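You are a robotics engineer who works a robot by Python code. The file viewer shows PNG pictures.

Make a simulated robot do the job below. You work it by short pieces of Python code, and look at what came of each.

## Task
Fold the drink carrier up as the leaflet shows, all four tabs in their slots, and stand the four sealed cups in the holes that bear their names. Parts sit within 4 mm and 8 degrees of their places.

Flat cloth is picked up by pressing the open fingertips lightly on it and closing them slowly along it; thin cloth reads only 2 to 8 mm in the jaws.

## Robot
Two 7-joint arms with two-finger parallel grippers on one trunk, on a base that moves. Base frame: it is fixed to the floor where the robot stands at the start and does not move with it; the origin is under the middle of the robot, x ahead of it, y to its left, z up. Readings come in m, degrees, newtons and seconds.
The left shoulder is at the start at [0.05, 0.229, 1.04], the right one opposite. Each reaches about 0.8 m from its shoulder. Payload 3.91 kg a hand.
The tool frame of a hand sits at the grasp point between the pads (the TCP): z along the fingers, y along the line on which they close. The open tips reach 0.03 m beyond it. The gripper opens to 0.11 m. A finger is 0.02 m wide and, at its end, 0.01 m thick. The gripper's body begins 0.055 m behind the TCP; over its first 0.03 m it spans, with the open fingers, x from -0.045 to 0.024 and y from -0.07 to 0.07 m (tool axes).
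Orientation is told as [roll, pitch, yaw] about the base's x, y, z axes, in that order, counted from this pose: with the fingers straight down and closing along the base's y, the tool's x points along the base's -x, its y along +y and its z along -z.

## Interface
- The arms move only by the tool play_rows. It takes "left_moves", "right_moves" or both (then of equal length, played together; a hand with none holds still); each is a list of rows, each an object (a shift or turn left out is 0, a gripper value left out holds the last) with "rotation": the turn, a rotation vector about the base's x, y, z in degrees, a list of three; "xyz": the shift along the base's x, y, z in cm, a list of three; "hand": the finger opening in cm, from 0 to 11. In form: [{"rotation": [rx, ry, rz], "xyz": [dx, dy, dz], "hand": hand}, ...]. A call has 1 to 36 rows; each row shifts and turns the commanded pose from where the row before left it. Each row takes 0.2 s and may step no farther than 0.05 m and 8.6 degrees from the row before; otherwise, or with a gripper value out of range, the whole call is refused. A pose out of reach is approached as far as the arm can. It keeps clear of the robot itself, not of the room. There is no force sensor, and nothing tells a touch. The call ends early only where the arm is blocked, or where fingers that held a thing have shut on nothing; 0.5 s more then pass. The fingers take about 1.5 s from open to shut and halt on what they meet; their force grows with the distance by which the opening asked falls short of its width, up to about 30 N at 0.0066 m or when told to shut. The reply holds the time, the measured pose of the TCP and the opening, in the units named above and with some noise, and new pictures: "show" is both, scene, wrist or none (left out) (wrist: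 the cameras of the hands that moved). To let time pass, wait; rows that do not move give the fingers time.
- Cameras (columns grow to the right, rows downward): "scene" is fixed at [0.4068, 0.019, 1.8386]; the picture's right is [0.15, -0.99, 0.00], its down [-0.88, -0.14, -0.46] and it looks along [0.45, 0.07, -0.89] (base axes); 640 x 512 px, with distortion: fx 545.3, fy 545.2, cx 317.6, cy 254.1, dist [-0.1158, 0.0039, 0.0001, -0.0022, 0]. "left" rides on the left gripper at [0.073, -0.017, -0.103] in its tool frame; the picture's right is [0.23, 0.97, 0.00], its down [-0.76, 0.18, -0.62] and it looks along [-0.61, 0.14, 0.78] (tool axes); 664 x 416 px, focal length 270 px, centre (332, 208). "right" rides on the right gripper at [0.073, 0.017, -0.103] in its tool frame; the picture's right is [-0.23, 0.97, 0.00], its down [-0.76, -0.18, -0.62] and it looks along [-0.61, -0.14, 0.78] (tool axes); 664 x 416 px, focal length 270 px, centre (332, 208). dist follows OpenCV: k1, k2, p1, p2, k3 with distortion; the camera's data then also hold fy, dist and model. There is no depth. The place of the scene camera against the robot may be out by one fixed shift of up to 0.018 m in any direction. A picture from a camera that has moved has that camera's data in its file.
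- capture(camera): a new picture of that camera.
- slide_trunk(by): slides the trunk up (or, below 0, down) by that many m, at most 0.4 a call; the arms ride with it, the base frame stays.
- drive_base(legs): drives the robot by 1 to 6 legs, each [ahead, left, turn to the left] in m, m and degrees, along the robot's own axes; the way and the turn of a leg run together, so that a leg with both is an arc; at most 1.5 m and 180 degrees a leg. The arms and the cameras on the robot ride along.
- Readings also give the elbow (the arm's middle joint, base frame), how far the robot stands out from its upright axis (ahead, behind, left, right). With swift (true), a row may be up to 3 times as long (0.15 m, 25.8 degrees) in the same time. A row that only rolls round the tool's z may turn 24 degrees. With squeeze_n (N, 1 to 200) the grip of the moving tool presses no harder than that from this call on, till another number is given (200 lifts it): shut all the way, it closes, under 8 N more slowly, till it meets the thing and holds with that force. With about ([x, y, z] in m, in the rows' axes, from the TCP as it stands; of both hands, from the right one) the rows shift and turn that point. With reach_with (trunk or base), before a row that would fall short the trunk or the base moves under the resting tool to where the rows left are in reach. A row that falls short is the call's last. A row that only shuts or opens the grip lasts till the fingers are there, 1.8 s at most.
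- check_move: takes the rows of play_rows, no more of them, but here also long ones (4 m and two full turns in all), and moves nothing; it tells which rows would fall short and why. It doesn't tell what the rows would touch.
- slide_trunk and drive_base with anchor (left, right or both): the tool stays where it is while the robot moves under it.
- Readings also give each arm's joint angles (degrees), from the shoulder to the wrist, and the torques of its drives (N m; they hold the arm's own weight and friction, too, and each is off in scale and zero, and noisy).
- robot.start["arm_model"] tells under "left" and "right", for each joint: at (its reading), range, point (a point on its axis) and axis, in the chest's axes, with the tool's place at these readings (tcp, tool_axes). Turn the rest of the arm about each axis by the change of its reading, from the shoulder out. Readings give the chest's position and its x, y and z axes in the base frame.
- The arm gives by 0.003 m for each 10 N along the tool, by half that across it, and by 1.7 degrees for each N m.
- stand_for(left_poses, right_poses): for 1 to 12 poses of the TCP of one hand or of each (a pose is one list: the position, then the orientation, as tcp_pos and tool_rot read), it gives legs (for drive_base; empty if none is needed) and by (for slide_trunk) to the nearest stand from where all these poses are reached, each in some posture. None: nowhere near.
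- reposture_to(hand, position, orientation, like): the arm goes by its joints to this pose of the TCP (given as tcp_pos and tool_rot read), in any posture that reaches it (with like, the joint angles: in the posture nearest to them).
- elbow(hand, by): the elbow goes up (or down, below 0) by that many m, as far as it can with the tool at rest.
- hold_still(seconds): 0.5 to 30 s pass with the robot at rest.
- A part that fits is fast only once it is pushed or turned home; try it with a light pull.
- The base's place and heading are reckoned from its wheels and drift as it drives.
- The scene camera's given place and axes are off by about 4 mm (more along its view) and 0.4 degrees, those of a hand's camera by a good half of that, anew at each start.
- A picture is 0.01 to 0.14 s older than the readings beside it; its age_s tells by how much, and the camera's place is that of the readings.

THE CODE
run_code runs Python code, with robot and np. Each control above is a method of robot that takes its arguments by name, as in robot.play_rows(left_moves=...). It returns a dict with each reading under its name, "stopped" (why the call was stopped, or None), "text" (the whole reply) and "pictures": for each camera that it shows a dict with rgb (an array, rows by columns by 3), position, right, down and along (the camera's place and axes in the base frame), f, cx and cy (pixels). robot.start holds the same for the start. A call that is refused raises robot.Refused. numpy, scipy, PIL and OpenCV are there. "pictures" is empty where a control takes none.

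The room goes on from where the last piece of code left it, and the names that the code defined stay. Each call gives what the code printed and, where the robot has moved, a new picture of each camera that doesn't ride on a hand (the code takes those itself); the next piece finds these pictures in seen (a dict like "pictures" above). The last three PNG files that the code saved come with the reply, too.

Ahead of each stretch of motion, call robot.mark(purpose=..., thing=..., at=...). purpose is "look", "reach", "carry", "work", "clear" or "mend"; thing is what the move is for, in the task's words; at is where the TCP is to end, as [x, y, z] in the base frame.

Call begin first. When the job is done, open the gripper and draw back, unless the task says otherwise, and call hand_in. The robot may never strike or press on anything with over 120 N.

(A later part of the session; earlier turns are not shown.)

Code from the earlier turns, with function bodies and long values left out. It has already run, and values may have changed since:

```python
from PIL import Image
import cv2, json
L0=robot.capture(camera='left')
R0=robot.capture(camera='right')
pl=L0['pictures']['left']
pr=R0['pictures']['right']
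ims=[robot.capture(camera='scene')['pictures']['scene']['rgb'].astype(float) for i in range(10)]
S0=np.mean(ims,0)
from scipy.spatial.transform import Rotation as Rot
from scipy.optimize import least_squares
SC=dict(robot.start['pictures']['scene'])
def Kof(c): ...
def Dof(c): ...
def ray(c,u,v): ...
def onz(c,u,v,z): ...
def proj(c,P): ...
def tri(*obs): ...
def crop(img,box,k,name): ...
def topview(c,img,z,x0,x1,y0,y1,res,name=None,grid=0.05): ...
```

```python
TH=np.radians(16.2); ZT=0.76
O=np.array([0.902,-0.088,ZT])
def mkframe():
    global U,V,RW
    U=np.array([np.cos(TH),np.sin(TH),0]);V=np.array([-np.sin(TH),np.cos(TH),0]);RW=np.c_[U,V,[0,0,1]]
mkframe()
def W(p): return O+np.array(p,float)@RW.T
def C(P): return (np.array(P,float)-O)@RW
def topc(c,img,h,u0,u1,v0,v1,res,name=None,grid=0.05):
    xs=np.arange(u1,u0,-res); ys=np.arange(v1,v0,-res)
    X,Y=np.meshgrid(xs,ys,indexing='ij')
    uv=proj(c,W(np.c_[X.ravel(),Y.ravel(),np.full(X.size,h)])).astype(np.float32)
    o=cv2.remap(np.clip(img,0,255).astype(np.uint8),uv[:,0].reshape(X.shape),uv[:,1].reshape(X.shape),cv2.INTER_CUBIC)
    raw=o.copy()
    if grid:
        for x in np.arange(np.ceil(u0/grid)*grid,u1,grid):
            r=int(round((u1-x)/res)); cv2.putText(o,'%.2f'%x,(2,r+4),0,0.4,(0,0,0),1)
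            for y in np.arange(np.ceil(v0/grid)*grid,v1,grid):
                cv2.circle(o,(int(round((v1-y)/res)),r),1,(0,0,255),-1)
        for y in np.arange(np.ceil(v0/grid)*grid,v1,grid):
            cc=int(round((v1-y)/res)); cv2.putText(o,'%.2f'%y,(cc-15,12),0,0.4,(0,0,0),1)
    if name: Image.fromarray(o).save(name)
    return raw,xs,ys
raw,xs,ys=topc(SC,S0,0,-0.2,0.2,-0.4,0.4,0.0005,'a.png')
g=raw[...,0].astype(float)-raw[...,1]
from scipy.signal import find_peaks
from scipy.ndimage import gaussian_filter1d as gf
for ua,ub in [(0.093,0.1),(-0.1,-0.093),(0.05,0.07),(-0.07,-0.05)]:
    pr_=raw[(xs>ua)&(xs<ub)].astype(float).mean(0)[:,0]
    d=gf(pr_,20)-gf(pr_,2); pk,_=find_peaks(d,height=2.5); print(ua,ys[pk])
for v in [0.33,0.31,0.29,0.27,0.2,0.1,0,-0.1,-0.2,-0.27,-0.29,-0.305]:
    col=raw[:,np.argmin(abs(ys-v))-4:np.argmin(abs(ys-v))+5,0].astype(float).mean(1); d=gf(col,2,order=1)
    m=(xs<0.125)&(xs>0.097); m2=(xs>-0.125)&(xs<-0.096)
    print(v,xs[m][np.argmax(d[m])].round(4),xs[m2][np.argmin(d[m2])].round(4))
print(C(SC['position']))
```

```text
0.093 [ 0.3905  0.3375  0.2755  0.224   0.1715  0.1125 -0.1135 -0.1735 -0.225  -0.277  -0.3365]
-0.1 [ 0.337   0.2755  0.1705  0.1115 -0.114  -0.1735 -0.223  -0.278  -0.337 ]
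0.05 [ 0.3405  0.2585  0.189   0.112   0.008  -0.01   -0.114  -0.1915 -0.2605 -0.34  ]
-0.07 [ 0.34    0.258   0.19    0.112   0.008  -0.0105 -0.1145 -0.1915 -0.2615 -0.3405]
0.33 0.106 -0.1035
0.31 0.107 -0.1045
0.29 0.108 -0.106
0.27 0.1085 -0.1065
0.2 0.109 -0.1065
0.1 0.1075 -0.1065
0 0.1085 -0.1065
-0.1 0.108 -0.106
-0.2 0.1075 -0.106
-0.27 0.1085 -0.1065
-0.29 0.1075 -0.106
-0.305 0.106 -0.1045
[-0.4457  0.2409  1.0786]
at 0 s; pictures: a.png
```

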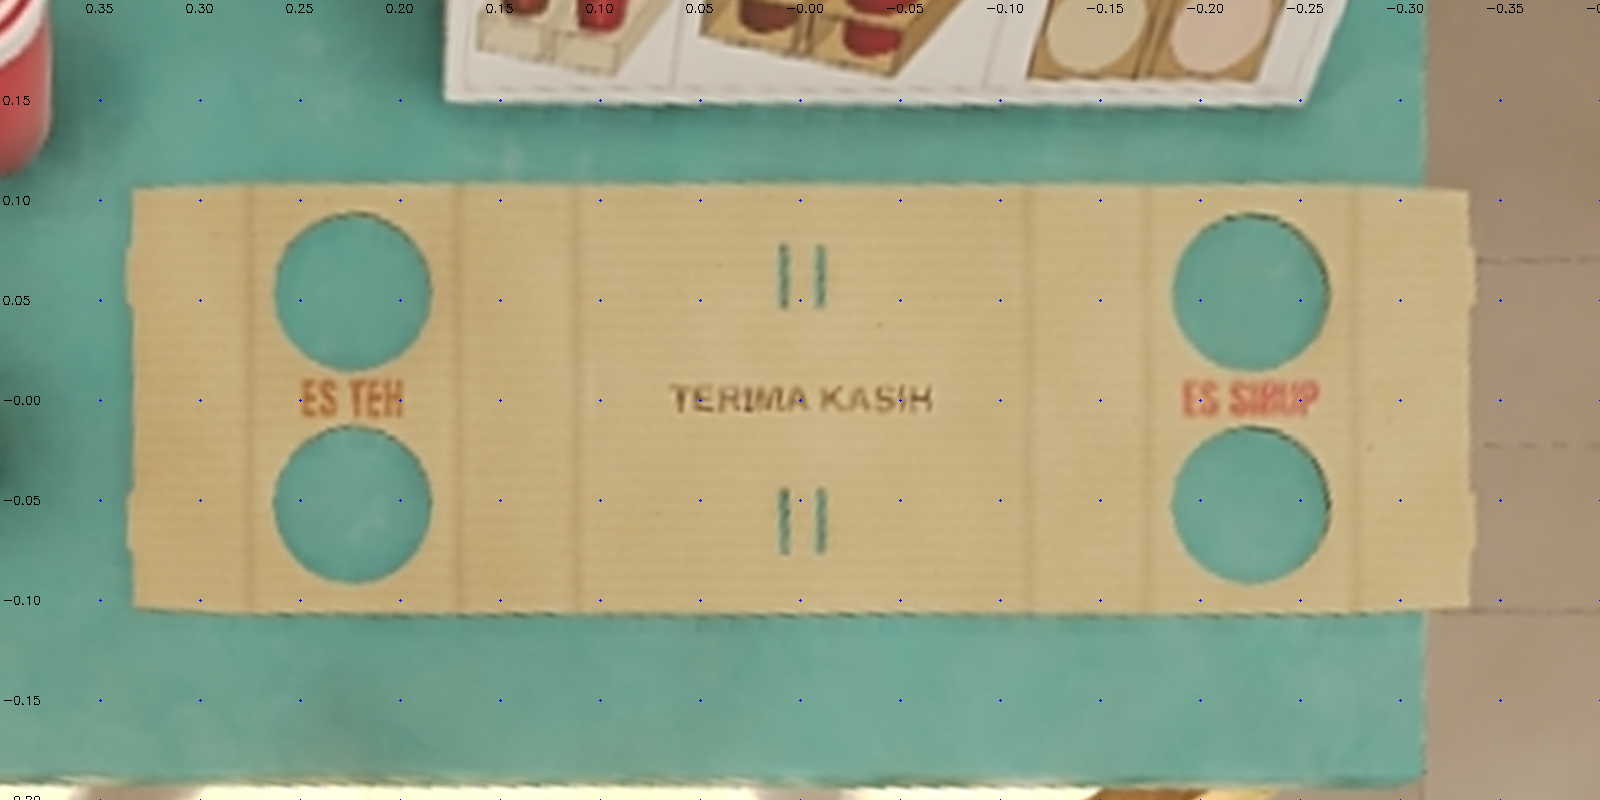

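```python
AM=robot.start['arm_model']
def fk(h,q,full=False):
    m=AM[h];R=np.eye(3);t=np.zeros(3);pts=[]
    for i in range(7):
        a=np.array(m['axis'][i]);a=a/np.linalg.norm(a);p=np.array(m['point'][i])
        pts.append(R@p+t)
        Ri=Rot.from_rotvec(a*np.radians(q[i]-m['at'][i])).as_matrix()
        t=t+R@(p-Ri@p);R=R@Ri
    P=R@np.array(m['tcp'])+t;T=R@np.array(m['tool_axes']).T
    return (P,T,pts) if full else (P,T)
def ik(h,P,T,q0,w=0.0005,free7=False):
    rg=np.array(AM[h]['range'],float)
    if free7: rg[6]=[-720,720]
    q0=np.clip(np.array(q0,float),rg[:,0]+.1,rg[:,1]-.1)
    def f(q):
        p,t=fk(h,q); return np.r_[(p-P)*10,Rot.from_matrix(t@T.T).as_rotvec()*2,(q-q0)[:6]*w*0.1]
    r=least_squares(f,q0,bounds=(rg[:,0],rg[:,1]))
    return r.x,np.linalg.norm(r.fun[:6])
R0m=np.diag([-1.,1,-1])
def rpy2T(r): return Rot.from_euler('xyz',r,degrees=True).as_matrix()@R0m
def T2rpy(T): return Rot.from_matrix(T@R0m).as_euler('xyz',degrees=True)
for h in('left','right'):
    P,T,pts=fk(h,[0,0,0,0,0,0,0],True);print(h,P,T,np.array(pts))
    P,T,pts=fk(h,[0,0,0,90,0,0,0],True);print(h,P,T)
A1,LW,LD,LF=0.113,0.0595,0.104,0.0575
def flap(sg,a1,a2,a3,g):
    # sg=+1 left, -1 right. returns (v,z) of grip pt, tool axes in the carrier frame
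    b1,b2,b3=np.radians([a1,a1+a2,a1+a2+a3])
    v=A1+LW*np.cos(b1)+LD*np.cos(b2)+g*np.cos(b3); z=LW*np.sin(b1)+LD*np.sin(b2)+g*np.sin(b3)
    x=-np.array([0,sg*np.cos(b3),np.sin(b3)]); zz=np.array([1.,0,0])
    return sg*v,z,np.c_[x,np.cross(zz,x),zz]
def ang(phi): return np.clip(phi-180,0,90),np.clip(phi-90,0,90),np.clip(phi,0,90)
for D in (0.5,0.6):
  for dz in (-0.28,-0.15):
    for q0 in ([0,20,0,90,0,0,0],[40,60,-60,100,0,0,0]):
      print('D',D,'dz',dz,q0);q=q0
      for phi in range(0,271,45):
        v,z,T=flap(-1,*ang(phi),0.025)
        q,e=ik('right',np.array([D,v,dz+z]),T,q,free7=True);print(phi,q.round(0),round(e,3),fk('right',q,True)[2][3])
```

```text
left [ 0.0498  0.2288 -0.8   ] [[-1.      0.0002 -0.0001]
 [ 0.0002  1.     -0.0001]
 [ 0.0001 -0.0001 -1.    ]] [[ 0.05    0.1646  0.    ]
 [ 0.05    0.229   0.    ]
 [ 0.05    0.229  -0.093 ]
 [ 0.07    0.2289 -0.31  ]
 [ 0.05    0.2289 -0.406 ]
 [ 0.0499  0.2289 -0.61  ]
 [ 0.0499  0.2289 -0.665 ]]
left [ 0.56    0.2289 -0.3302] [[-0.0001  0.0001  1.    ]
 [ 0.      1.     -0.0001]
 [-1.      0.     -0.0001]]
right [ 0.05   -0.229  -0.7999] [[-1.     -0.0001 -0.    ]
 [-0.0001  1.      0.    ]
 [ 0.      0.     -1.    ]] [[ 0.05   -0.1646  0.    ]
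 [ 0.05   -0.229   0.    ]
 [ 0.05   -0.229  -0.0931]
 [ 0.07   -0.2289 -0.3099]
 [ 0.05   -0.229  -0.4059]
 [ 0.05   -0.229  -0.6099]
 [ 0.0499 -0.229  -0.6649]]
right [ 0.56  -0.229 -0.33 ] [[-0.     -0.0001  1.    ]
 [ 0.      1.      0.0001]
 [-1.      0.     -0.    ]]
D 0.5 dz -0.28 [0, 20, 0, 90, 0, 0, 0]
0 [-11.  14.   3. 109.  -1.  -7. 106.] 0.0 [ 0.01   -0.3067 -0.298 ]
45 [-11.  14.   3. 112.  -1. -11.  60.] 0.0 [ 0.0118 -0.3043 -0.2989]
90 [-11.  11.   2. 114.  -2. -13.  13.] 0.0 [ 0.0134 -0.2876 -0.3028]
135 [ -6.   3.  -2. 124.  -5. -28. -38.] 0.0 [ 0.0353 -0.2449 -0.3098]
180 [ -6. -15.  -9. 123. -15. -28. -92.] 0.0 [ 0.0359 -0.1478 -0.2995]
225 [  -8.  -23.  -19.  116.  -41.  -24. -121.] 0.0 [ 0.0293 -0.1019 -0.2827]
270 [  -5.  -16.  -28.  101.  -80.  -27. -120.] 0.0 [ 0.0411 -0.1337 -0.2955]
D 0.5 dz -0.28 [40, 60, -60, 100, 0, 0, 0]
0 [  9.  57. -46. 109. 117.  45.  25.] 0.0 [ 0.0913 -0.4805 -0.1775]
45 [  9.  57. -45. 112. 122.  46. -25.] 0.0 [ 0.0924 -0.4822 -0.1748]
90 [ 10.  55. -45. 114. 124.  47. -75.] 0.0 [ 0.0957 -0.475  -0.184 ]
135 [  14.   50.  -43.  124.  139.   53. -141.] 0.0 [ 0.1156 -0.4575 -0.1999]
180 [  18.   33.  -46.  123.  138.   59. -200.] 0.0 [ 0.1441 -0.3871 -0.2502]
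225 [  20.   18.  -53.  116.  130.   64. -249.] 0.0 [ 0.1651 -0.3096 -0.277 ]
270 [  21.   11.  -61.  101.  119.   64. -282.] 0.0 [ 0.1695 -0.2721 -0.2834]
D 0.5 dz -0.15 [0, 20, 0, 90, 0, 0, 0]
0 [ -5.  24.   3. 127.   2. -32. 113.] 0.0 [ 0.0462 -0.3569 -0.283 ]
45 [ -3.  24.   2. 129.   2. -37.  68.] 0.0 [ 0.0575 -0.3566 -0.2831]
90 [ -1.  21.  -0. 130.  -0. -40.  22.] 0.0 [ 0.0666 -0.3414 -0.2891]
135 [ 12.  14.  -7. 136.  -4. -58. -28.] 0.0 [ 0.1329 -0.3026 -0.2901]
180 [ 17.   2. -20. 134. -21. -63. -72.] 0.0 [ 0.1583 -0.2328 -0.2911]
225 [  19.   -6.  -33.  126.  -37.  -64. -110.] 0.0 [ 0.165  -0.186  -0.2853]
270 [  17.   -4.  -44.  115.  -51.  -61. -137.] 0.0 [ 0.1515 -0.1941 -0.2914]
D 0.5 dz -0.15 [40, 60, -60, 100, 0, 0, 0]
0 [ 29.  73. -55. 127. -35. -52. 193.] 0.0 [ 0.1126 -0.5198 -0.0892]
45 [ 31.  72. -54. 129. -31. -53. 144.] 0.0 [ 0.116  -0.5194 -0.088 ]
90 [ 32.  69. -54. 130. -28. -56.  94.] 0.0 [ 0.1261 -0.513  -0.1002]
135 [ 41.  59. -49. 136. -13. -66.  30.] 0.0 [ 0.1714 -0.4876 -0.1219]
180 [ 45.  39. -53. 134. -17. -79. -26.] 0.0 [ 0.2361 -0.412  -0.1684]
225 [ 48.  22. -60. 126. -27. -87. -74.] 0.0 [ 0.2746 -0.3286 -0.19  ]
270 [  46.   15.  -71.  115.  -37.  -86. -110.] 0.0 [ 0.2731 -0.2931 -0.2063]
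D 0.6 dz -0.28 [0, 20, 0, 90, 0, 0, 0]
0 [  8.  14.  -2.  89.  -0.  -7. 105.] 0.0 [ 0.1098 -0.3055 -0.295 ]
45 [  8.  14.  -2.  93.  -1. -10.  60.] 0.0 [ 0.1113 -0.3028 -0.2954]
90 [  8.  11.  -2.  94.  -1. -12.  12.] 0.0 [ 0.1127 -0.2864 -0.2987]
135 [ 11.   3.  -3. 104.  -5. -26. -36.] 0.0 [ 0.131  -0.2467 -0.2993]
180 [ 12. -12.  -5. 104. -17. -26. -86.] 0.0 [ 0.1328 -0.161  -0.2915]
225 [  12.  -23.  -10.   97.  -40.  -22. -118.] 0.0 [ 0.1268 -0.1047 -0.2741]
270 [  14.  -16.  -23.   82.  -77.  -27. -115.] 0.0 [ 0.1399 -0.1356 -0.2823]
D 0.6 dz -0.28 [40, 60, -60, 100, 0, 0, 0]
0 [  8.  16.  -4.  89. -15.  -7. 121.] 0.0 [ 0.1099 -0.3148 -0.2924]
45 [  8.  17.  -5.  93. -14. -11.  76.] 0.0 [ 0.1117 -0.3173 -0.2913]
90 [  8.  14.  -5.  94. -15. -13.  29.] 0.0 [ 0.1133 -0.3043 -0.2946]
135 [ 12.  10.  -8. 104. -13. -27. -22.] 0.0 [ 0.1333 -0.2787 -0.295 ]
180 [ 13.  -5. -11. 104. -25. -29. -70.] 0.0 [ 0.1396 -0.2006 -0.296 ]
225 [  13.  -17.  -15.   97.  -44.  -26. -108.] 0.0 [ 0.135  -0.1319 -0.2825]
270 [  15.  -13.  -26.   82.  -75.  -30. -113.] 0.0 [ 0.1471 -0.1494 -0.2841]
D 0.6 dz -0.15 [0, 20, 0, 90, 0, 0, 0]
0 [ 14.  22.  -4. 107.   3. -30. 109.] 0.0 [ 0.1396 -0.3429 -0.2747]
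45 [ 16.  21.  -4. 108.   3. -33.  64.] 0.0 [ 0.1483 -0.3408 -0.2726]
90 [ 17.  19.  -5. 110.   1. -36.  19.] 0.0 [ 0.1547 -0.3268 -0.2756]
135 [ 26.  13.  -9. 114.  -3. -50. -28.] 0.0 [ 0.2003 -0.2937 -0.264 ]
180 [ 30.   3. -18. 113. -17. -54. -69.] 0.0 [ 0.2194 -0.2377 -0.2602]
225 [  32.   -5.  -27.  106.  -31.  -56. -105.] 0.0 [ 0.2268 -0.1924 -0.2527]
270 [  30.   -5.  -37.   96.  -45.  -52. -132.] 0.0 [ 0.2158 -0.1876 -0.2594]
D 0.6 dz -0.15 [40, 60, -60, 100, 0, 0, 0]
0 [ 36.  57. -49. 107. -28. -40. 180.] 0.0 [ 0.1677 -0.4792 -0.1415]
45 [ 37.  56. -49. 108. -23. -41. 131.] 0.0 [ 0.1726 -0.4783 -0.1388]
90 [ 38.  54. -48. 110. -22. -44.  82.] 0.0 [ 0.1812 -0.4704 -0.1448]
135 [ 46.  47. -46. 114. -10. -55.  22.] 0.0 [ 0.2197 -0.444  -0.1464]
180 [ 50.  32. -49. 113. -15. -65. -28.] 0.0 [ 0.2641 -0.3817 -0.1652]
225 [ 52.  19. -55. 106. -22. -71. -73.] 0.0 [ 0.2934 -0.3127 -0.1738]
270 [  51.   12.  -64.   96.  -32.  -70. -107.] 0.0 [ 0.2929 -0.2763 -0.1876]
at 0 s; pictures: none, as the robot has not moved
```

```python
a=topview(pl,pl['rgb'],0,-0.2,1.4,-1.5,1.0,0.002,'a.png',0.2)
b=topview(pr,pr['rgb'],0,-0.2,1.4,-1.5,1.0,0.002,'b.png',0.2)
# finger profile in tool frame
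def tcam(h):
    r=robot.start;T=rpy2T(r[h+'_tool_rot']);P=np.array(r[h+'_tcp_pos']);c=pl if h=='left' else pr
    return dict(position=T.T@(c['position']-P),right=T.T@c['right'],down=T.T@c['down'],along=T.T@c['along'],f=c['f'],cx=c['cx'],cy=c['cy'])
c=tcam('right');print(c)
def onx(c,u,v,x):
    o,d=ray(c,u,v);return o+d*(x-o[0])/d[0]
for px in [(871,258),(884,251),(905,251),(935,280),(943,296),(985,298),(1100,425),(1050,440),(463,345),(447,347),(402,403),(378,415),(290,545)]:
    print(px,onx(c,px[0]/2,px[1]/2,0.01))
crop(pr['rgb'],(400,100,600,250),6,'c.png')
```

```text
{'position': array([ 0.0727,  0.0167, -0.1041]), 'right': array([-0.2295,  0.9733, -0.0001]), 'down': array([-0.761 , -0.1795, -0.6234]), 'along': array([-0.6067, -0.143 ,  0.782 ]), 'f': 270.2, 'cx': 332.0, 'cy': 208.0}
(871, 258) [0.01   0.0542 0.024 ]
(884, 251) [0.01   0.058  0.0262]
(905, 251) [0.01   0.0622 0.0238]
(935, 280) [0.01   0.0628 0.0069]
(943, 296) [ 0.01    0.0617 -0.0003]
(985, 298) [ 0.01    0.0683 -0.0043]
(1100, 425) [ 0.01    0.0665 -0.044 ]
(1050, 440) [ 0.01    0.0591 -0.0453]
(463, 345) [ 0.01   -0.0549  0.0245]
(447, 347) [ 0.01   -0.0601  0.0253]
(402, 403) [ 0.01   -0.0635  0.0006]
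(378, 415) [ 0.01   -0.0685 -0.0026]
(290, 545) [ 0.01   -0.0689 -0.041 ]
at 0 s; pictures: a.png, b.png, c.png
```

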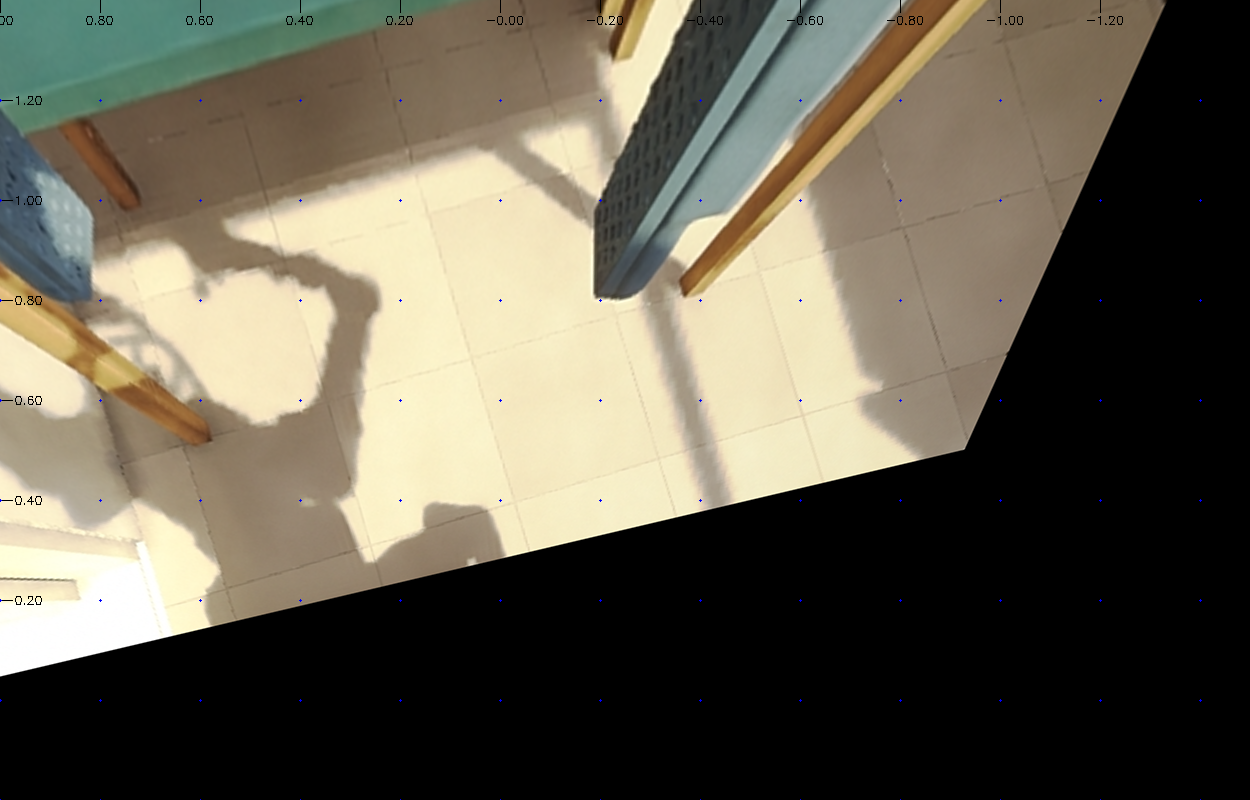

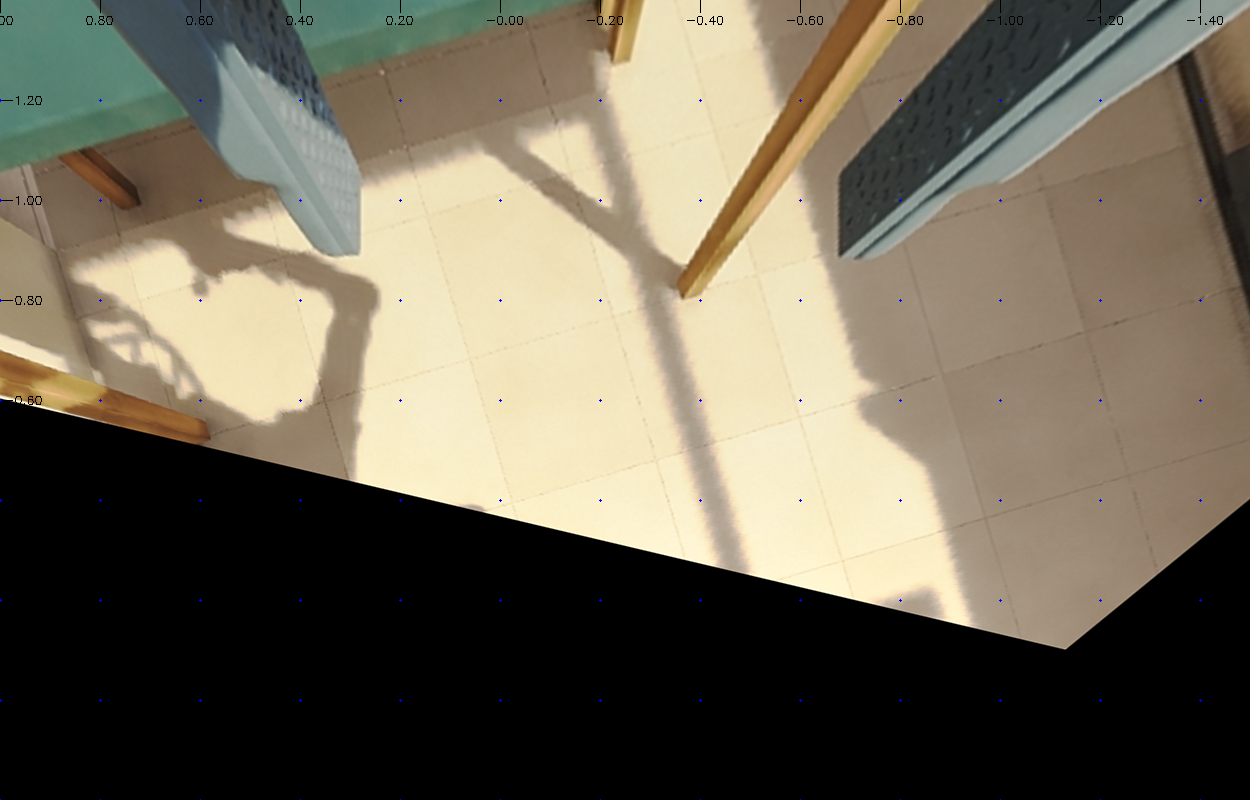

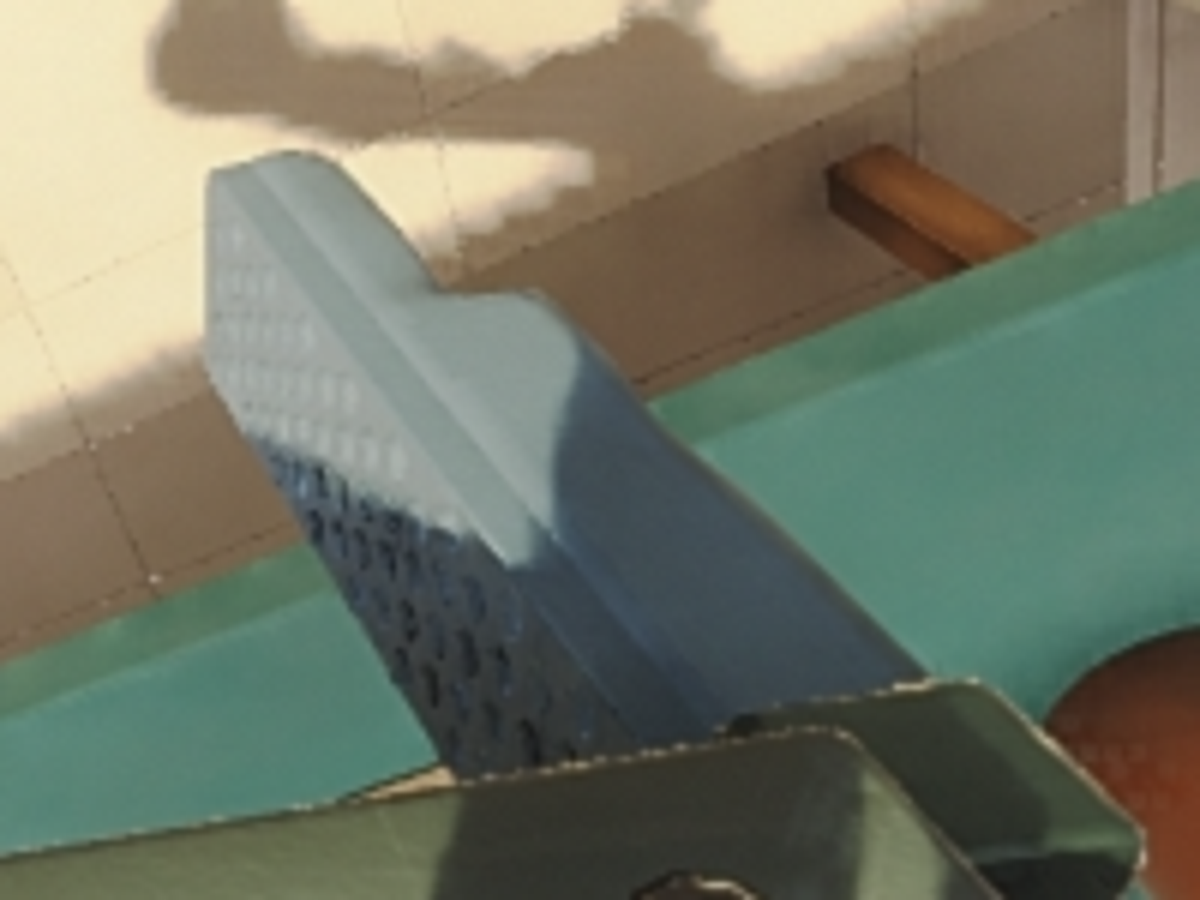

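```python
LAST={}
def rep(r,full=False):
    LAST.update({k:v for k,v in r.items() if k!='pictures'})
    print('t',r.get('t'),'stopped',r['stopped'])
    for h in('left','right'):
        if h+'_tcp_pos' in r: print(h,'C',C(r[h+'_tcp_pos']),r[h+'_tool_rot'],'open',r[h+'_opening'],'q',r[h+'_joint angles'],'tq',r[h+'_joint torques'])
    print('base',r.get('robot x, y, heading'),r.get('chest position'))
    if full or r['stopped']: print(r['text'])
tg=W([-0.78,0,0])[:2]-np.array([-0.0033,0.0011]);dth=np.radians(16.1)
a=-(dth/2+np.radians(0.1));d=np.array([[np.cos(a),-np.sin(a)],[np.sin(a),np.cos(a)]])@tg/np.sinc(dth/2/np.pi)
print(d)
robot.mark(purpose='reach',thing='drink carrier',at=[float(x) for x in W([-0.37,-0.06,0.18])])
r=robot.drive_base(legs=[[float(d[0]),float(d[1]),16.1]]);rep(r)
r=robot.slide_trunk(by=-0.09);rep(r,True)
PIC={}
def snap(tag,cams=('left','right','scene'),n=4):
    out={}
    for c in cams:
        ps=[robot.capture(camera=c)['pictures'][c] for i in range(n)]
        q=dict(ps[-1]);q['rgb']=np.mean([p['rgb'].astype(float) for p in ps],0)
        for k in('position','right','down','along'): q[k]=np.mean([p[k] for p in ps],0)
        out[c]=q
    out['st']=dict(LAST);PIC[tag]=out;return out
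def show(q,name,k=2): crop(q['rgb'],(0,0,q['rgb'].shape[1],q['rgb'].shape[0]),k,name)
s=snap('p1');show(s['left'],'a.png');show(s['right'],'b.png');print(s['scene']['position'])
```

```text
[ 0.1116 -0.3268]
t 3.6 stopped None
left C [-0.4793  0.1833  0.293 ] [-0.2, -0.1, 15.6] open 0.11 q [110.1, 50.3, -67.8, 123.3, -56.3, 112.3, -97.5] tq [8.02, -1.06, 4.25, -2.77, 0.03, -0.04, 0.0]
right C [-0.3687 -0.0684  0.2759] [0.1, 0.0, 15.5] open 0.1097 q [105.1, 23.2, -74.5, 95.6, -73.2, 109.3, -102.6] tq [12.13, 0.32, 5.39, -1.67, 0.06, -0.05, -0.06]
base [0.1549, -0.3067, 15.4] [0.1536, -0.3065, 1.0404]
t 5.3 stopped None
left C [-0.4793  0.1817  0.2046] [-0.2, -0.1, 15.6] open 0.11 q [110.3, 50.2, -67.8, 123.1, -56.2, 112.4, -97.5] tq [7.87, -0.73, 3.81, -2.5, -0.05, -0.16, -0.02]
right C [-0.3682 -0.0684  0.1862] [0.1, 0.0, 15.5] open 0.1097 q [105.2, 23.1, -74.4, 95.5, -73.1, 109.4, -102.7] tq [11.48, 1.15, 5.12, -1.28, -0.02, -0.12, -0.01]
base [0.1551, -0.3069, 15.4] [0.1542, -0.3062, 0.9499]
t: 5.3
left_tcp_pos: [0.391, -0.0472, 0.9646]
left_tool_rot: [-0.2, -0.1, 15.6]
left_opening: 0.11
left_joint angles: [110.3, 50.2, -67.8, 123.1, -56.2, 112.4, -97.5]
left_joint torques: [7.87, -0.73, 3.81, -2.5, -0.05, -0.16, -0.02]
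left_elbow: [0.2704, 0.1951, 1.03]
right_tcp_pos: [0.5675, -0.2564, 0.9462]
right_tool_rot: [0.1, 0.0, 15.5]
right_opening: 0.1097
right_joint angles: [105.2, 23.1, -74.4, 95.5, -73.1, 109.4, -102.7]
right_joint torques: [11.48, 1.15, 5.12, -1.28, -0.02, -0.12, -0.01]
right_elbow: [0.5638, -0.539, 1.0306]
trunk travel left (down, up): [-0.17, 0.333]
robot x, y, heading: [0.1551, -0.3069, 15.4]
stands out: [0.456, 0.295, 0.522, 0.397]
chest position: [0.1542, -0.3062, 0.9499]
chest axes: [[0.9634, 0.268, 0.0001], [-0.268, 0.9634, 0.0], [-0.0001, 0.0, 1.0]]
[0.4067 0.019  1.8386]
at 5 s; pictures: scene, a.png, b.png
```

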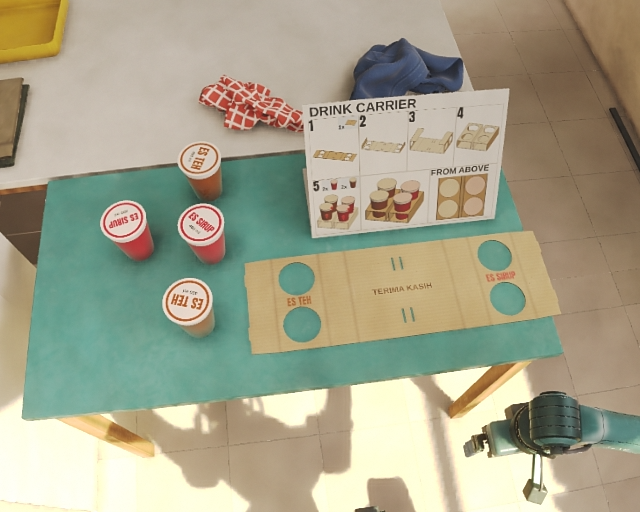

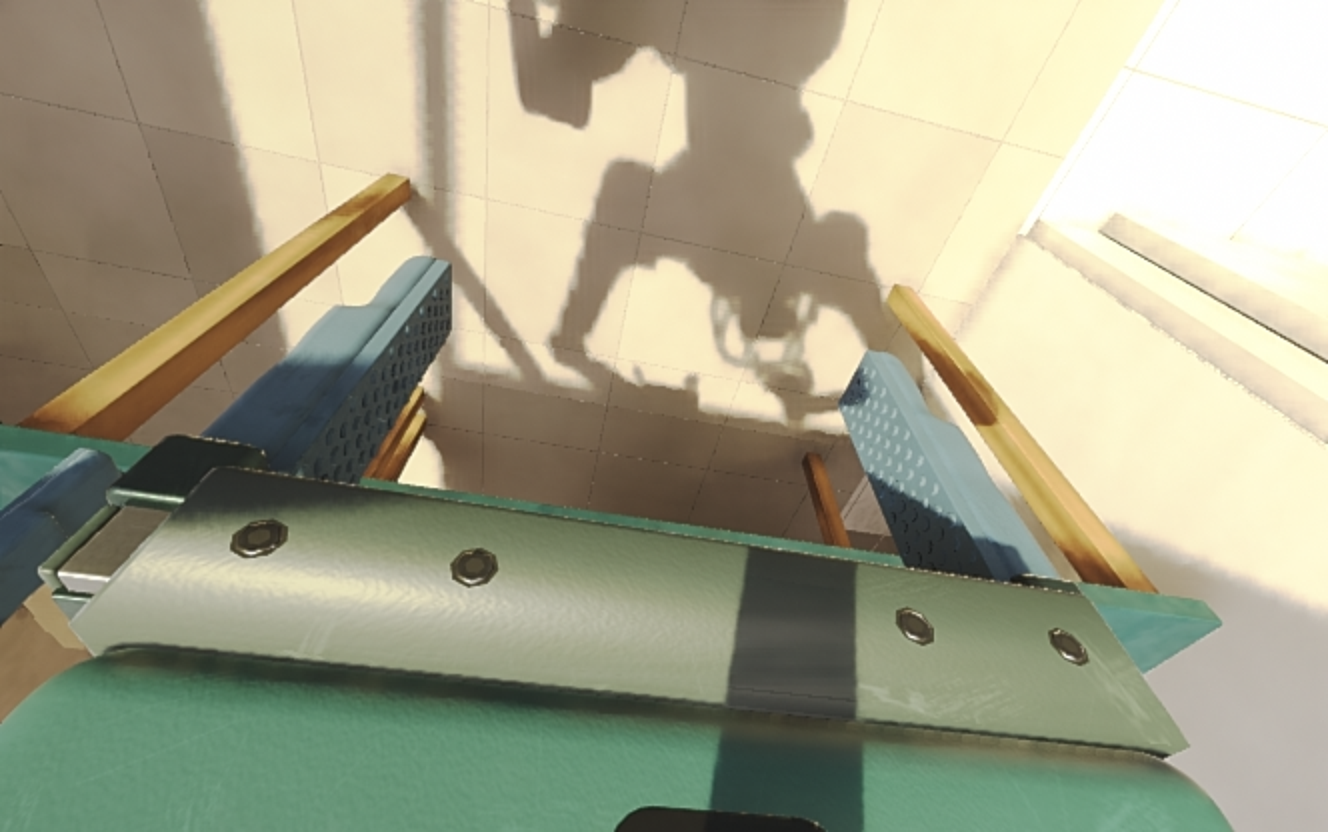

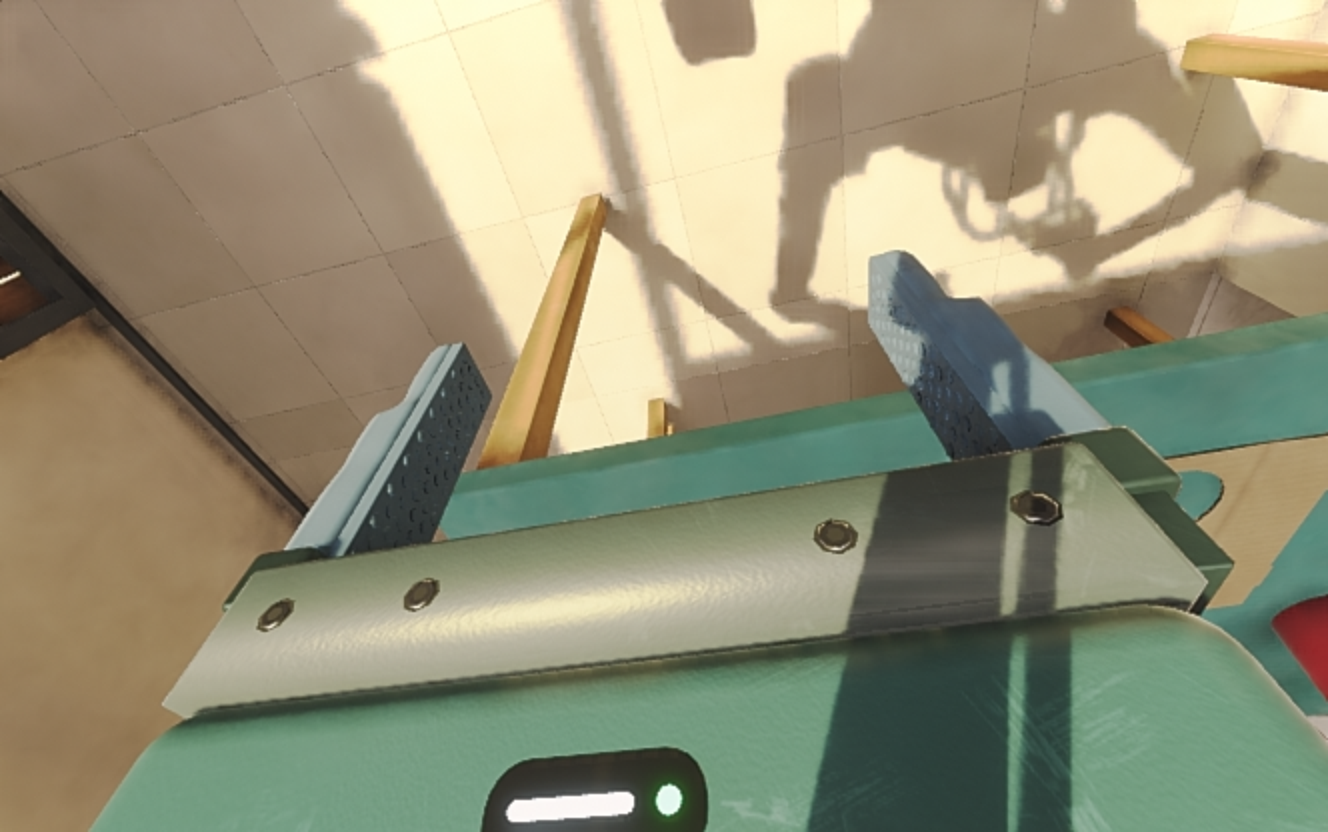

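```python
SG={'left':1,'right':-1}
def chest():
    return np.array(LAST['chest position']),np.array(LAST['chest axes']).T
def ikC(h,p,T,q0,**k):
    cp,cR=chest(); return ik(h,cR.T@(W(p)-cp),cR.T@RW@T,q0,**k)
def fkC(h,q):
    cp,cR=chest();P,T,pts=fk(h,q,True); return C(cR@P+cp),RW.T@cR@T,[C(cR@x+cp) for x in pts]
def Tp(h,pitch):
    a=np.radians(pitch);z=np.array([np.cos(a),0,-np.sin(a)]);x=np.array([0,-SG[h],0.]);return np.c_[x,np.cross(z,x),z]
Q={}
for h in SG:
    q=[20,25,-5,105,0,-70,100]
    for i,(p,pt) in enumerate([([-0.19,0.224,0.15],50),([-0.08,0.224,0.03],50),([-0.23,0.224,0.03],50),([-0.29,0.30,0.0],0),([-0.23,0.30,0.0],0)]):
        p=np.array(p)*[1,SG[h],1]
        q,e=ikC(h,p,Tp(h,pt),q);print(h,q.round(0),round(e,4),fkC(h,q)[2][3])
        if i==0:Q[h]=q
    q0=np.array(LAST[h+'_joint angles'])
    for s_ in np.linspace(0,1,9): print('  ',fkC(h,q0+(Q[h]-q0)*s_)[0])
```

```text
left [  57.   10.   -9.   99.   12. -114.  101.] 0.0 [-0.4593  0.2739  0.0381]
left [ 55.   7. -10.  69.   9. -83.  97.] 0.0 [-0.4624  0.2593  0.0292]
left [  34.   13.   -9.  112.   12. -104.  104.] 0.0 [-0.5394  0.2922 -0.0496]
left [ -3. -12.  24. 125.  40. -38.  45.] 0.0 [-0.7247  0.1685 -0.1151]
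left [  7. -11.  23. 114.  36. -37.  45.] 0.0 [-0.6696  0.1741 -0.1108]
   [-0.4776  0.1823  0.2058]
   [-0.4958  0.0678  0.2446]
   [-0.5081 -0.0037  0.3406]
   [-0.4814 -0.0103  0.4565]
   [-0.4026  0.0421  0.5373]
   [-0.2913  0.1224  0.5376]
   [-0.1928  0.1921  0.4467]
   [-0.1529  0.2256  0.2978]
   [-0.19   0.224  0.15 ]
right [  57.    8.   -9.   97.   12. -113.  101.] 0.0 [-0.4629 -0.2738  0.0403]
right [ 56.   5. -11.  67.   9. -82.  97.] 0.0 [-0.4647 -0.2592  0.0336]
right [  35.   12.  -11.  111.   11. -103.  104.] 0.0 [-0.5414 -0.2916 -0.0479]
right [ -4. -10.  20. 124.  38. -36.  49.] 0.0 [-0.731  -0.1831 -0.1171]
right [  7.  -9.  20. 113.  34. -35.  49.] 0.0 [-0.675  -0.1872 -0.1124]
   [-0.368  -0.0684  0.1875]
   [-0.397   0.0416  0.2273]
   [-0.4133  0.1005  0.3279]
   [-0.387   0.0878  0.4418]
   [-0.3146  0.0156  0.5115]
   [-0.2226 -0.0806  0.4997]
   [-0.1531 -0.1626  0.4082]
   [-0.1396 -0.2091  0.2745]
   [-0.19  -0.224  0.15 ]
at 5 s; pictures: none, as the robot has not moved
```

```python
def Td(lean,yaw=0): return Rot.from_euler('xyz',[0,-lean,yaw],degrees=True).as_matrix()@R0m
for h in SG:
    q=np.array(LAST[h+'_joint angles'])
    for i,(p,T) in enumerate([([-0.12,0.224,0.12],Td(25)),([-0.09,0.224,0.03],Td(25)),([-0.22,0.224,0.03],Td(25)),([-0.28,0.26,0.08],Td(25))]):
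        p=np.array(p)*[1,SG[h],1]
        q,e=ikC(h,p,T,q);print(h,q.round(0),round(e,4),fkC(h,q)[2][3])
    for g in ([10,35,-20,120,-15,-35,130],[25,50,-40,120,-25,-40,160]):
        q1,e=ikC(h,np.array([-0.30,0.30*SG[h],0.04]),Tp(h,0),g,w=0.005);print(q1.round(0),e)
        for s_ in np.linspace(0,1,7): print('  ',fkC(h,q+(q1-q)*s_)[0])
def cur(h): return C(LAST[h+'_tcp_pos']),RW.T@rpy2T(LAST[h+'_tool_rot'])
CMD={h:cur(h) for h in SG}
def rows_from(h,poses,start=None):
    p0,T0=start or CMD[h];rows=[]
    for ps in poses:
        p,T=np.array(ps[0],float),ps[1]
        row={'xyz':[float(x) for x in RW@(p-p0)*100],'rotation':[float(x) for x in RW@Rot.from_matrix(T@T0.T).as_rotvec(degrees=True)]}
        if len(ps)>2 and ps[2] is not None: row['hand']=float(ps[2])
        rows.append(row);p0,T0=p,T
    return rows
def seg(a,b,n,hand=None,ease=True,via=None):
    out=[];rv=Rot.from_matrix(b[1]@a[1].T).as_rotvec();pa=np.array(a[0],float);pb=np.array(b[0],float)
    for i in range(1,n+1):
        s=i/n
        if ease: s=0.5*s+0.5*(3*s*s-2*s**3)
        p=pa+(pb-pa)*s if via is None else (1-s)**2*pa+2*s*(1-s)*np.array(via,float)+s*s*pb
        out.append((p,Rot.from_rotvec(rv*s).as_matrix()@a[1],hand))
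    return out
def chk(**kw):
    r=robot.check_move(**{h+'_moves':rows_from(h,p) for h,p in kw.items()});print(r['text']);return r
def play(sq=None,**kw):
    a={h+'_moves':rows_from(h,p) for h,p in kw.items()}
    if sq:a['squeeze_n']=sq
    r=robot.play_rows(**a);rep(r)
    for h,p in kw.items():
        CMD[h]=(np.array(p[-1][0],float),p[-1][1]);c=cur(h)
        print(h,'err mm',((c[0]-CMD[h][0])*1000).round(1),'deg',Rot.from_matrix(c[1]@CMD[h][1].T).as_rotvec(degrees=True).round(1))
    return r
pp={h:seg(CMD[h],([-0.115,0.224*SG[h],0.11],Td(25)),12,0) for h in SG}
chk(**pp)
```

```text
left [ 100.   32.  -88.   65.  -99.   79. -146.] 0.0 [-0.456   0.3727  0.2382]
left [  91.   28.  -90.   57. -102.   69. -149.] 0.0 [-0.4421  0.3526  0.1965]
left [  94.   49.  -93.   99. -107.   74. -126.] 0.0 [-0.5046  0.4446  0.2041]
left [ 100.   61.  -90.  112. -102.   81. -127.] 0.0 [-0.5561  0.4858  0.2183]
[-10.  42.  -3. 131. -19. -35. 147.] 0.00030319956721924047
   [-0.28  0.26  0.08]
   [-0.3139  0.1342  0.0592]
   [-0.3476  0.0551  0.0923]
   [-0.3483  0.0432  0.1447]
   [-0.3169  0.0962  0.1672]
   [-0.2868  0.192   0.1295]
   [-0.3   0.3   0.04]
[ -6.  59. -15. 131. -31. -43. 172.] 0.0007835087048101606
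   [-0.28  0.26  0.08]
   [-0.3055  0.1571  0.0525]
   [-0.3284  0.0924  0.0711]
   [-0.3275  0.0818  0.1067]
   [-0.306   0.1242  0.1236]
   [-0.2875  0.2044  0.1003]
   [-0.3     0.2999  0.04  ]
right [  98.   30.  -85.   63. -101.   80. -147.] 0.0 [-0.4568 -0.3689  0.2319]
right [  90.   25.  -87.   54. -104.   70. -150.] 0.0 [-0.4441 -0.3479  0.1903]
right [  92.   46.  -90.   98. -109.   75. -127.] 0.0 [-0.5057 -0.4435  0.1962]
right [  97.   58.  -87.  111. -103.   82. -127.] 0.0 [-0.5555 -0.4853  0.2124]
[ -8.  42.  -6. 130. -19. -36. 147.] 0.0002529175153142657
   [-0.28 -0.26  0.08]
   [-0.3133 -0.1377  0.0593]
   [-0.3453 -0.0616  0.0926]
   [-0.3455 -0.0518  0.1443]
   [-0.3155 -0.1047  0.1661]
   [-0.2873 -0.1977  0.1289]
   [-0.3  -0.3   0.04]
[ -2.  59. -20. 130. -31. -43. 172.] 0.0006719178267637255
   [-0.28 -0.26  0.08]
   [-0.3049 -0.1608  0.0528]
   [-0.3268 -0.0987  0.0714]
   [-0.3259 -0.0892  0.1067]
   [-0.3054 -0.1311  0.1236]
   [-0.2878 -0.2088  0.1006]
   [-0.3  -0.3   0.04]
every row is in reach
at 5 s; pictures: scene
```

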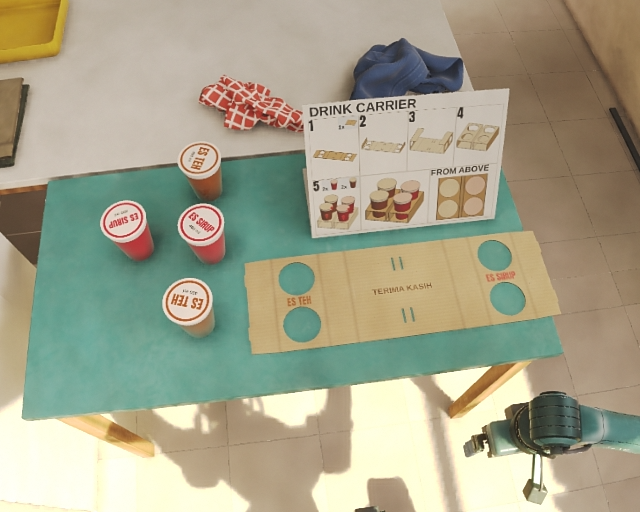

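```python
def mark(purpose,thing,p): robot.mark(purpose=purpose,thing=thing,at=[float(x) for x in W(p)])
pp={h:seg(CMD[h],([-0.10,0.224*SG[h],0.10],Td(25)),12,None) for h in SG}
for h in SG: pp[h]=[(p,T,max(2.2,11-1.1*(i+1))) for i,(p,T,_) in enumerate(pp[h])]
mark('reach','drink carrier',[-0.10,-0.224,0.10])
r=play(**pp)
s=snap('p2');show(s['left'],'a.png');show(s['right'],'b.png');crop(s['scene']['rgb'],(200,200,640,450),3,'c.png')
```

```text
t 8.2 stopped None
left C [-0.0981  0.2266  0.0993] [-0.1, -24.7, 16.3] open 0.0219 q [97.7, 28.4, -88.2, 56.9, -99.4, 76.8, -150.0] tq [15.33, -0.26, 4.8, -0.06, -0.2, -0.52, 0.06]
right C [-0.0994 -0.224   0.1005] [-0.1, -25.0, 16.2] open 0.0221 q [97.9, 26.1, -88.6, 55.8, -99.3, 76.3, -149.8] tq [16.01, 0.61, 4.82, -0.13, -0.23, -0.51, 0.02]
base [0.1551, -0.3068, 15.4] [0.1542, -0.3062, 0.9504]
left err mm [ 1.9  2.6 -0.7] deg [-0.1  0.3  0.1]
right err mm [0.6 0.  0.5] deg [-0.1 -0.  -0. ]
at 8 s; pictures: scene, a.png, b.png, c.png
```

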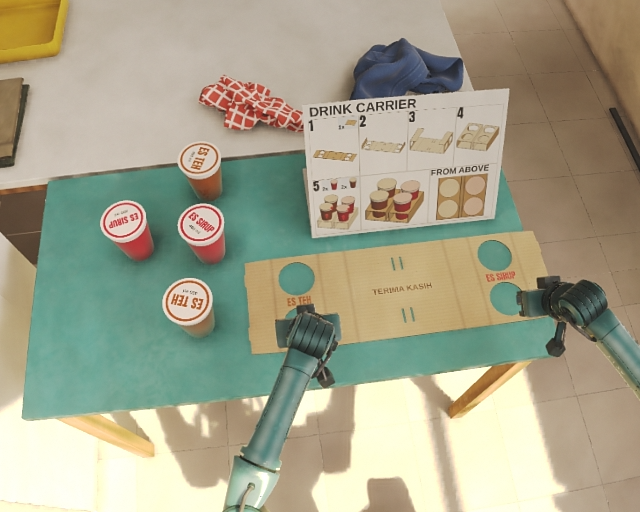

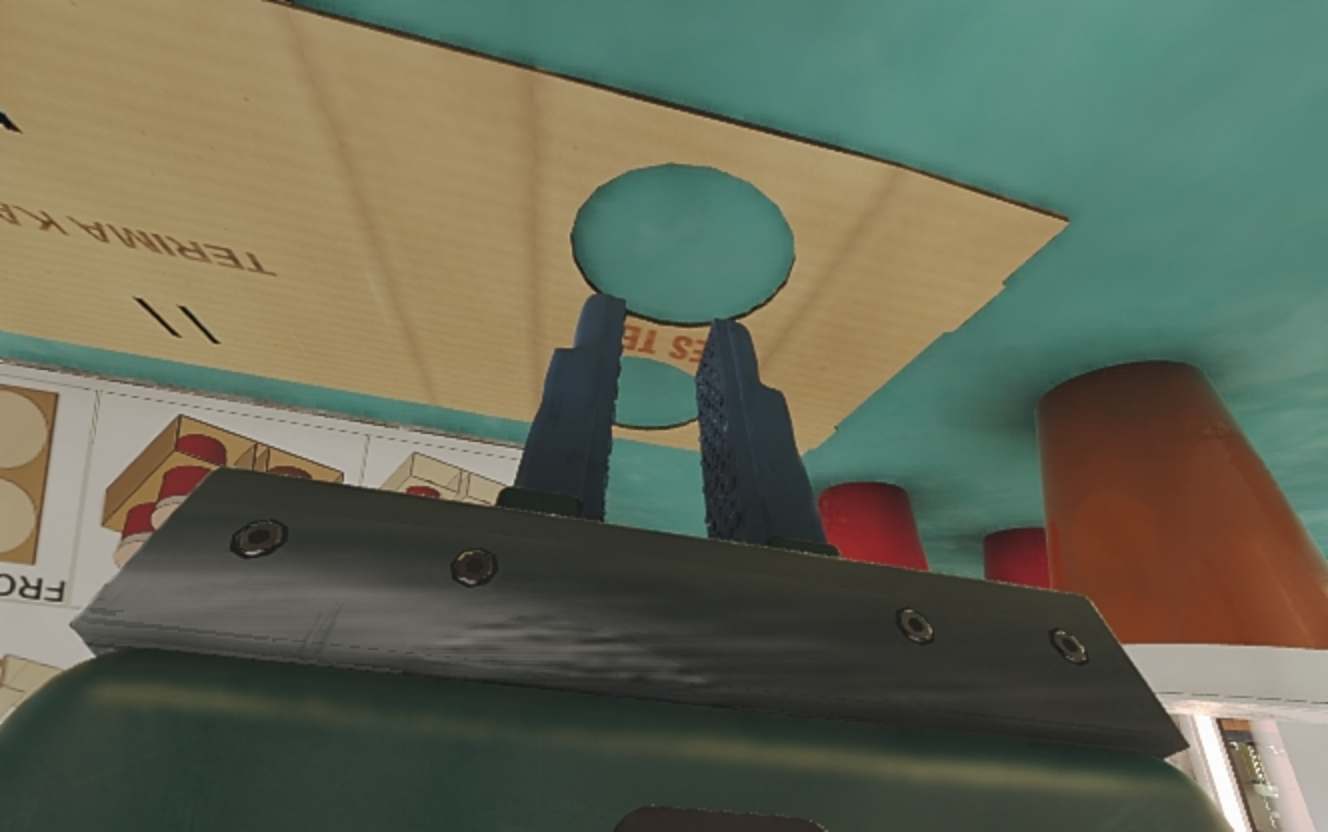

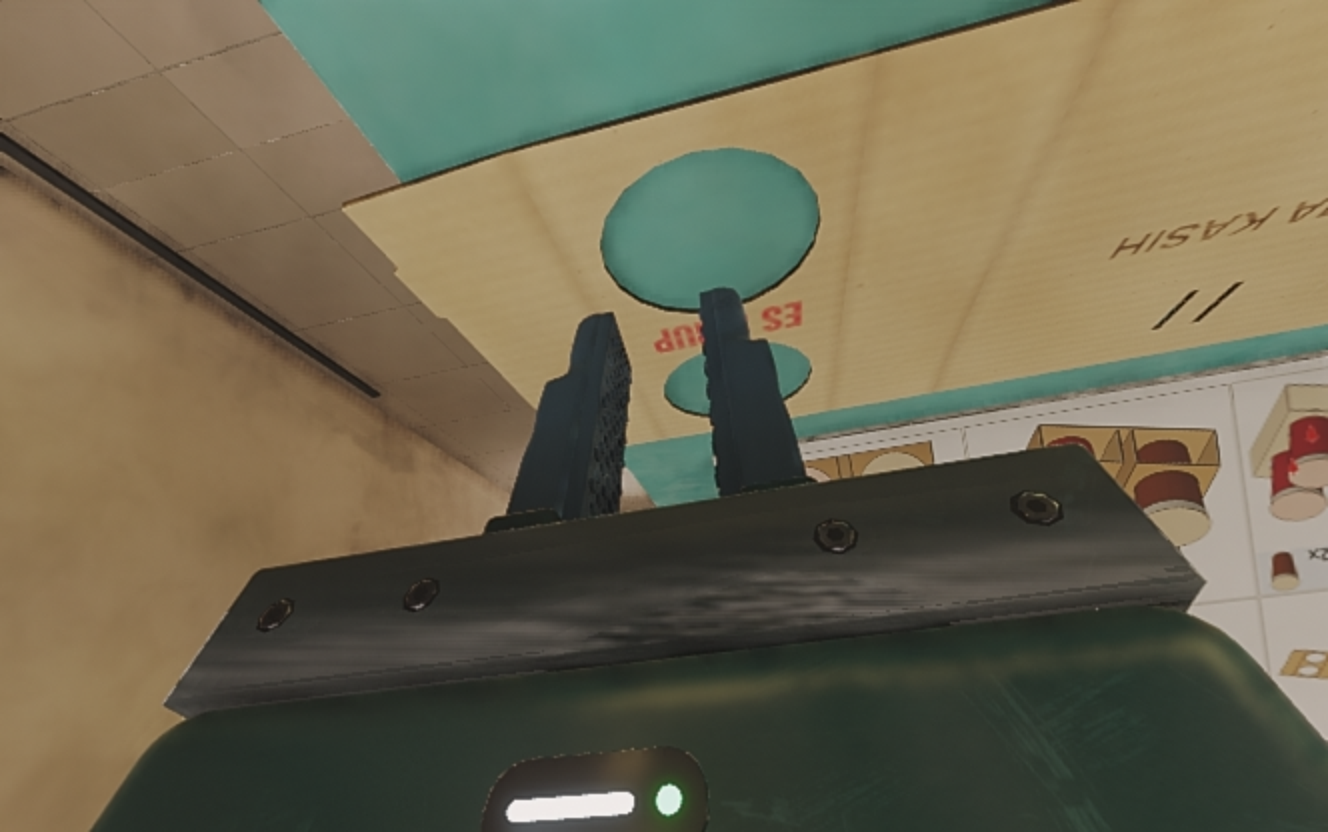

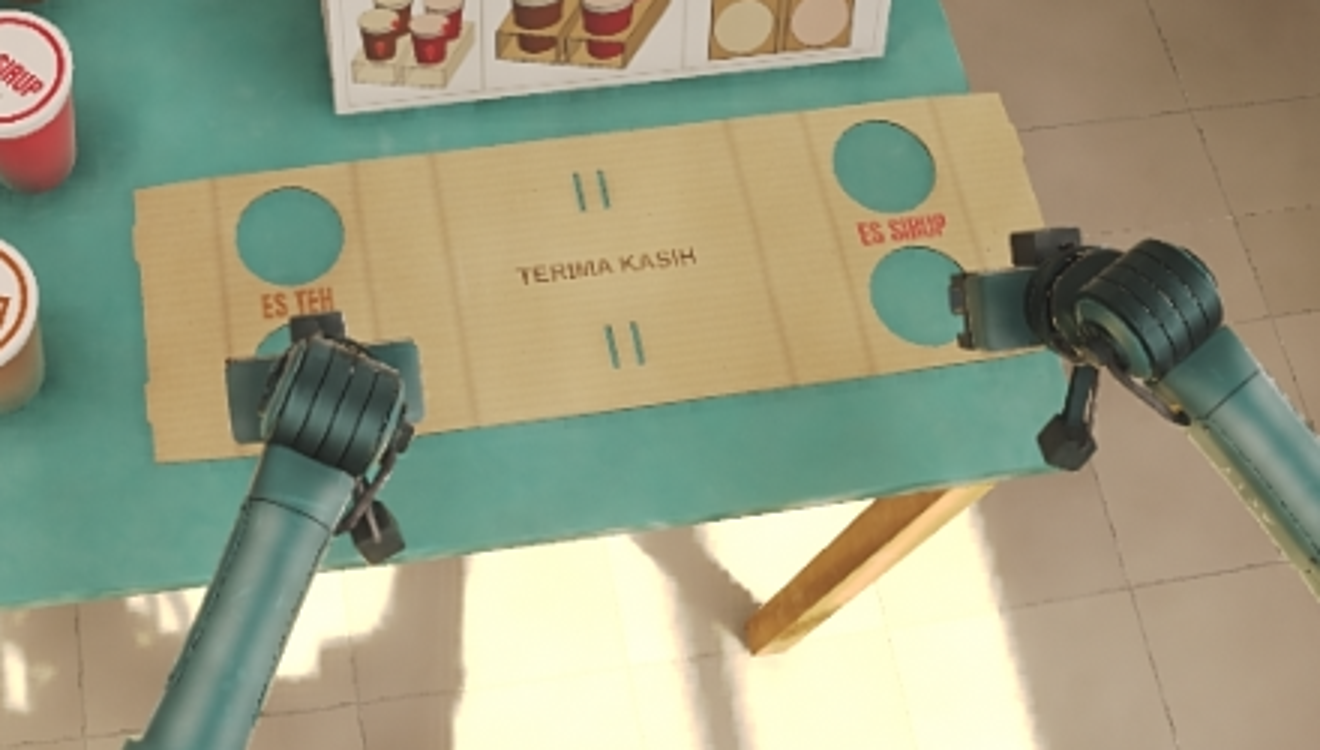

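```python
from scipy.ndimage import map_coordinates
s=PIC['p2'];cl,cr=s['left'],s['right']
for a,b in [((134,297),(1241,282)),((178,305),(1196,291)),((178,336),(1198,319)),((219,343),(1154,329))]:
    pass
# far slots: left cam sees right slot at x=134..178, left slot at 178..219
for a,b in [((136,297),(1195,291)),((177,336),(1155,329)),((181,305),(1239,282)),((217,343),(1198,319))]:
    P,e=tri((cl,a[0]/2,a[1]/2),(cr,b[0]/2,b[1]/2));print(C(P),e)
crop(cl['rgb'],(0,40,130,190),8,'a.png');crop(cr['rgb'],(150,60,430,180),5,'b.png');crop(cl['rgb'],(270,50,550,190),5,'c.png')
```

```text
[0.0313 0.0011 0.0255] [0.0008061790084720636, 0.0008061790084721985]
[0.0622 0.0016 0.0253] [0.0010695192375254777, 0.0010695192375255866]
[0.0316 0.0192 0.025 ] [0.0008327697616670961, 0.0008327697616670739]
[0.0613 0.0205 0.0251] [0.0015248003298859703, 0.0015248003298859141]
at 8 s; pictures: a.png, b.png, c.png
```

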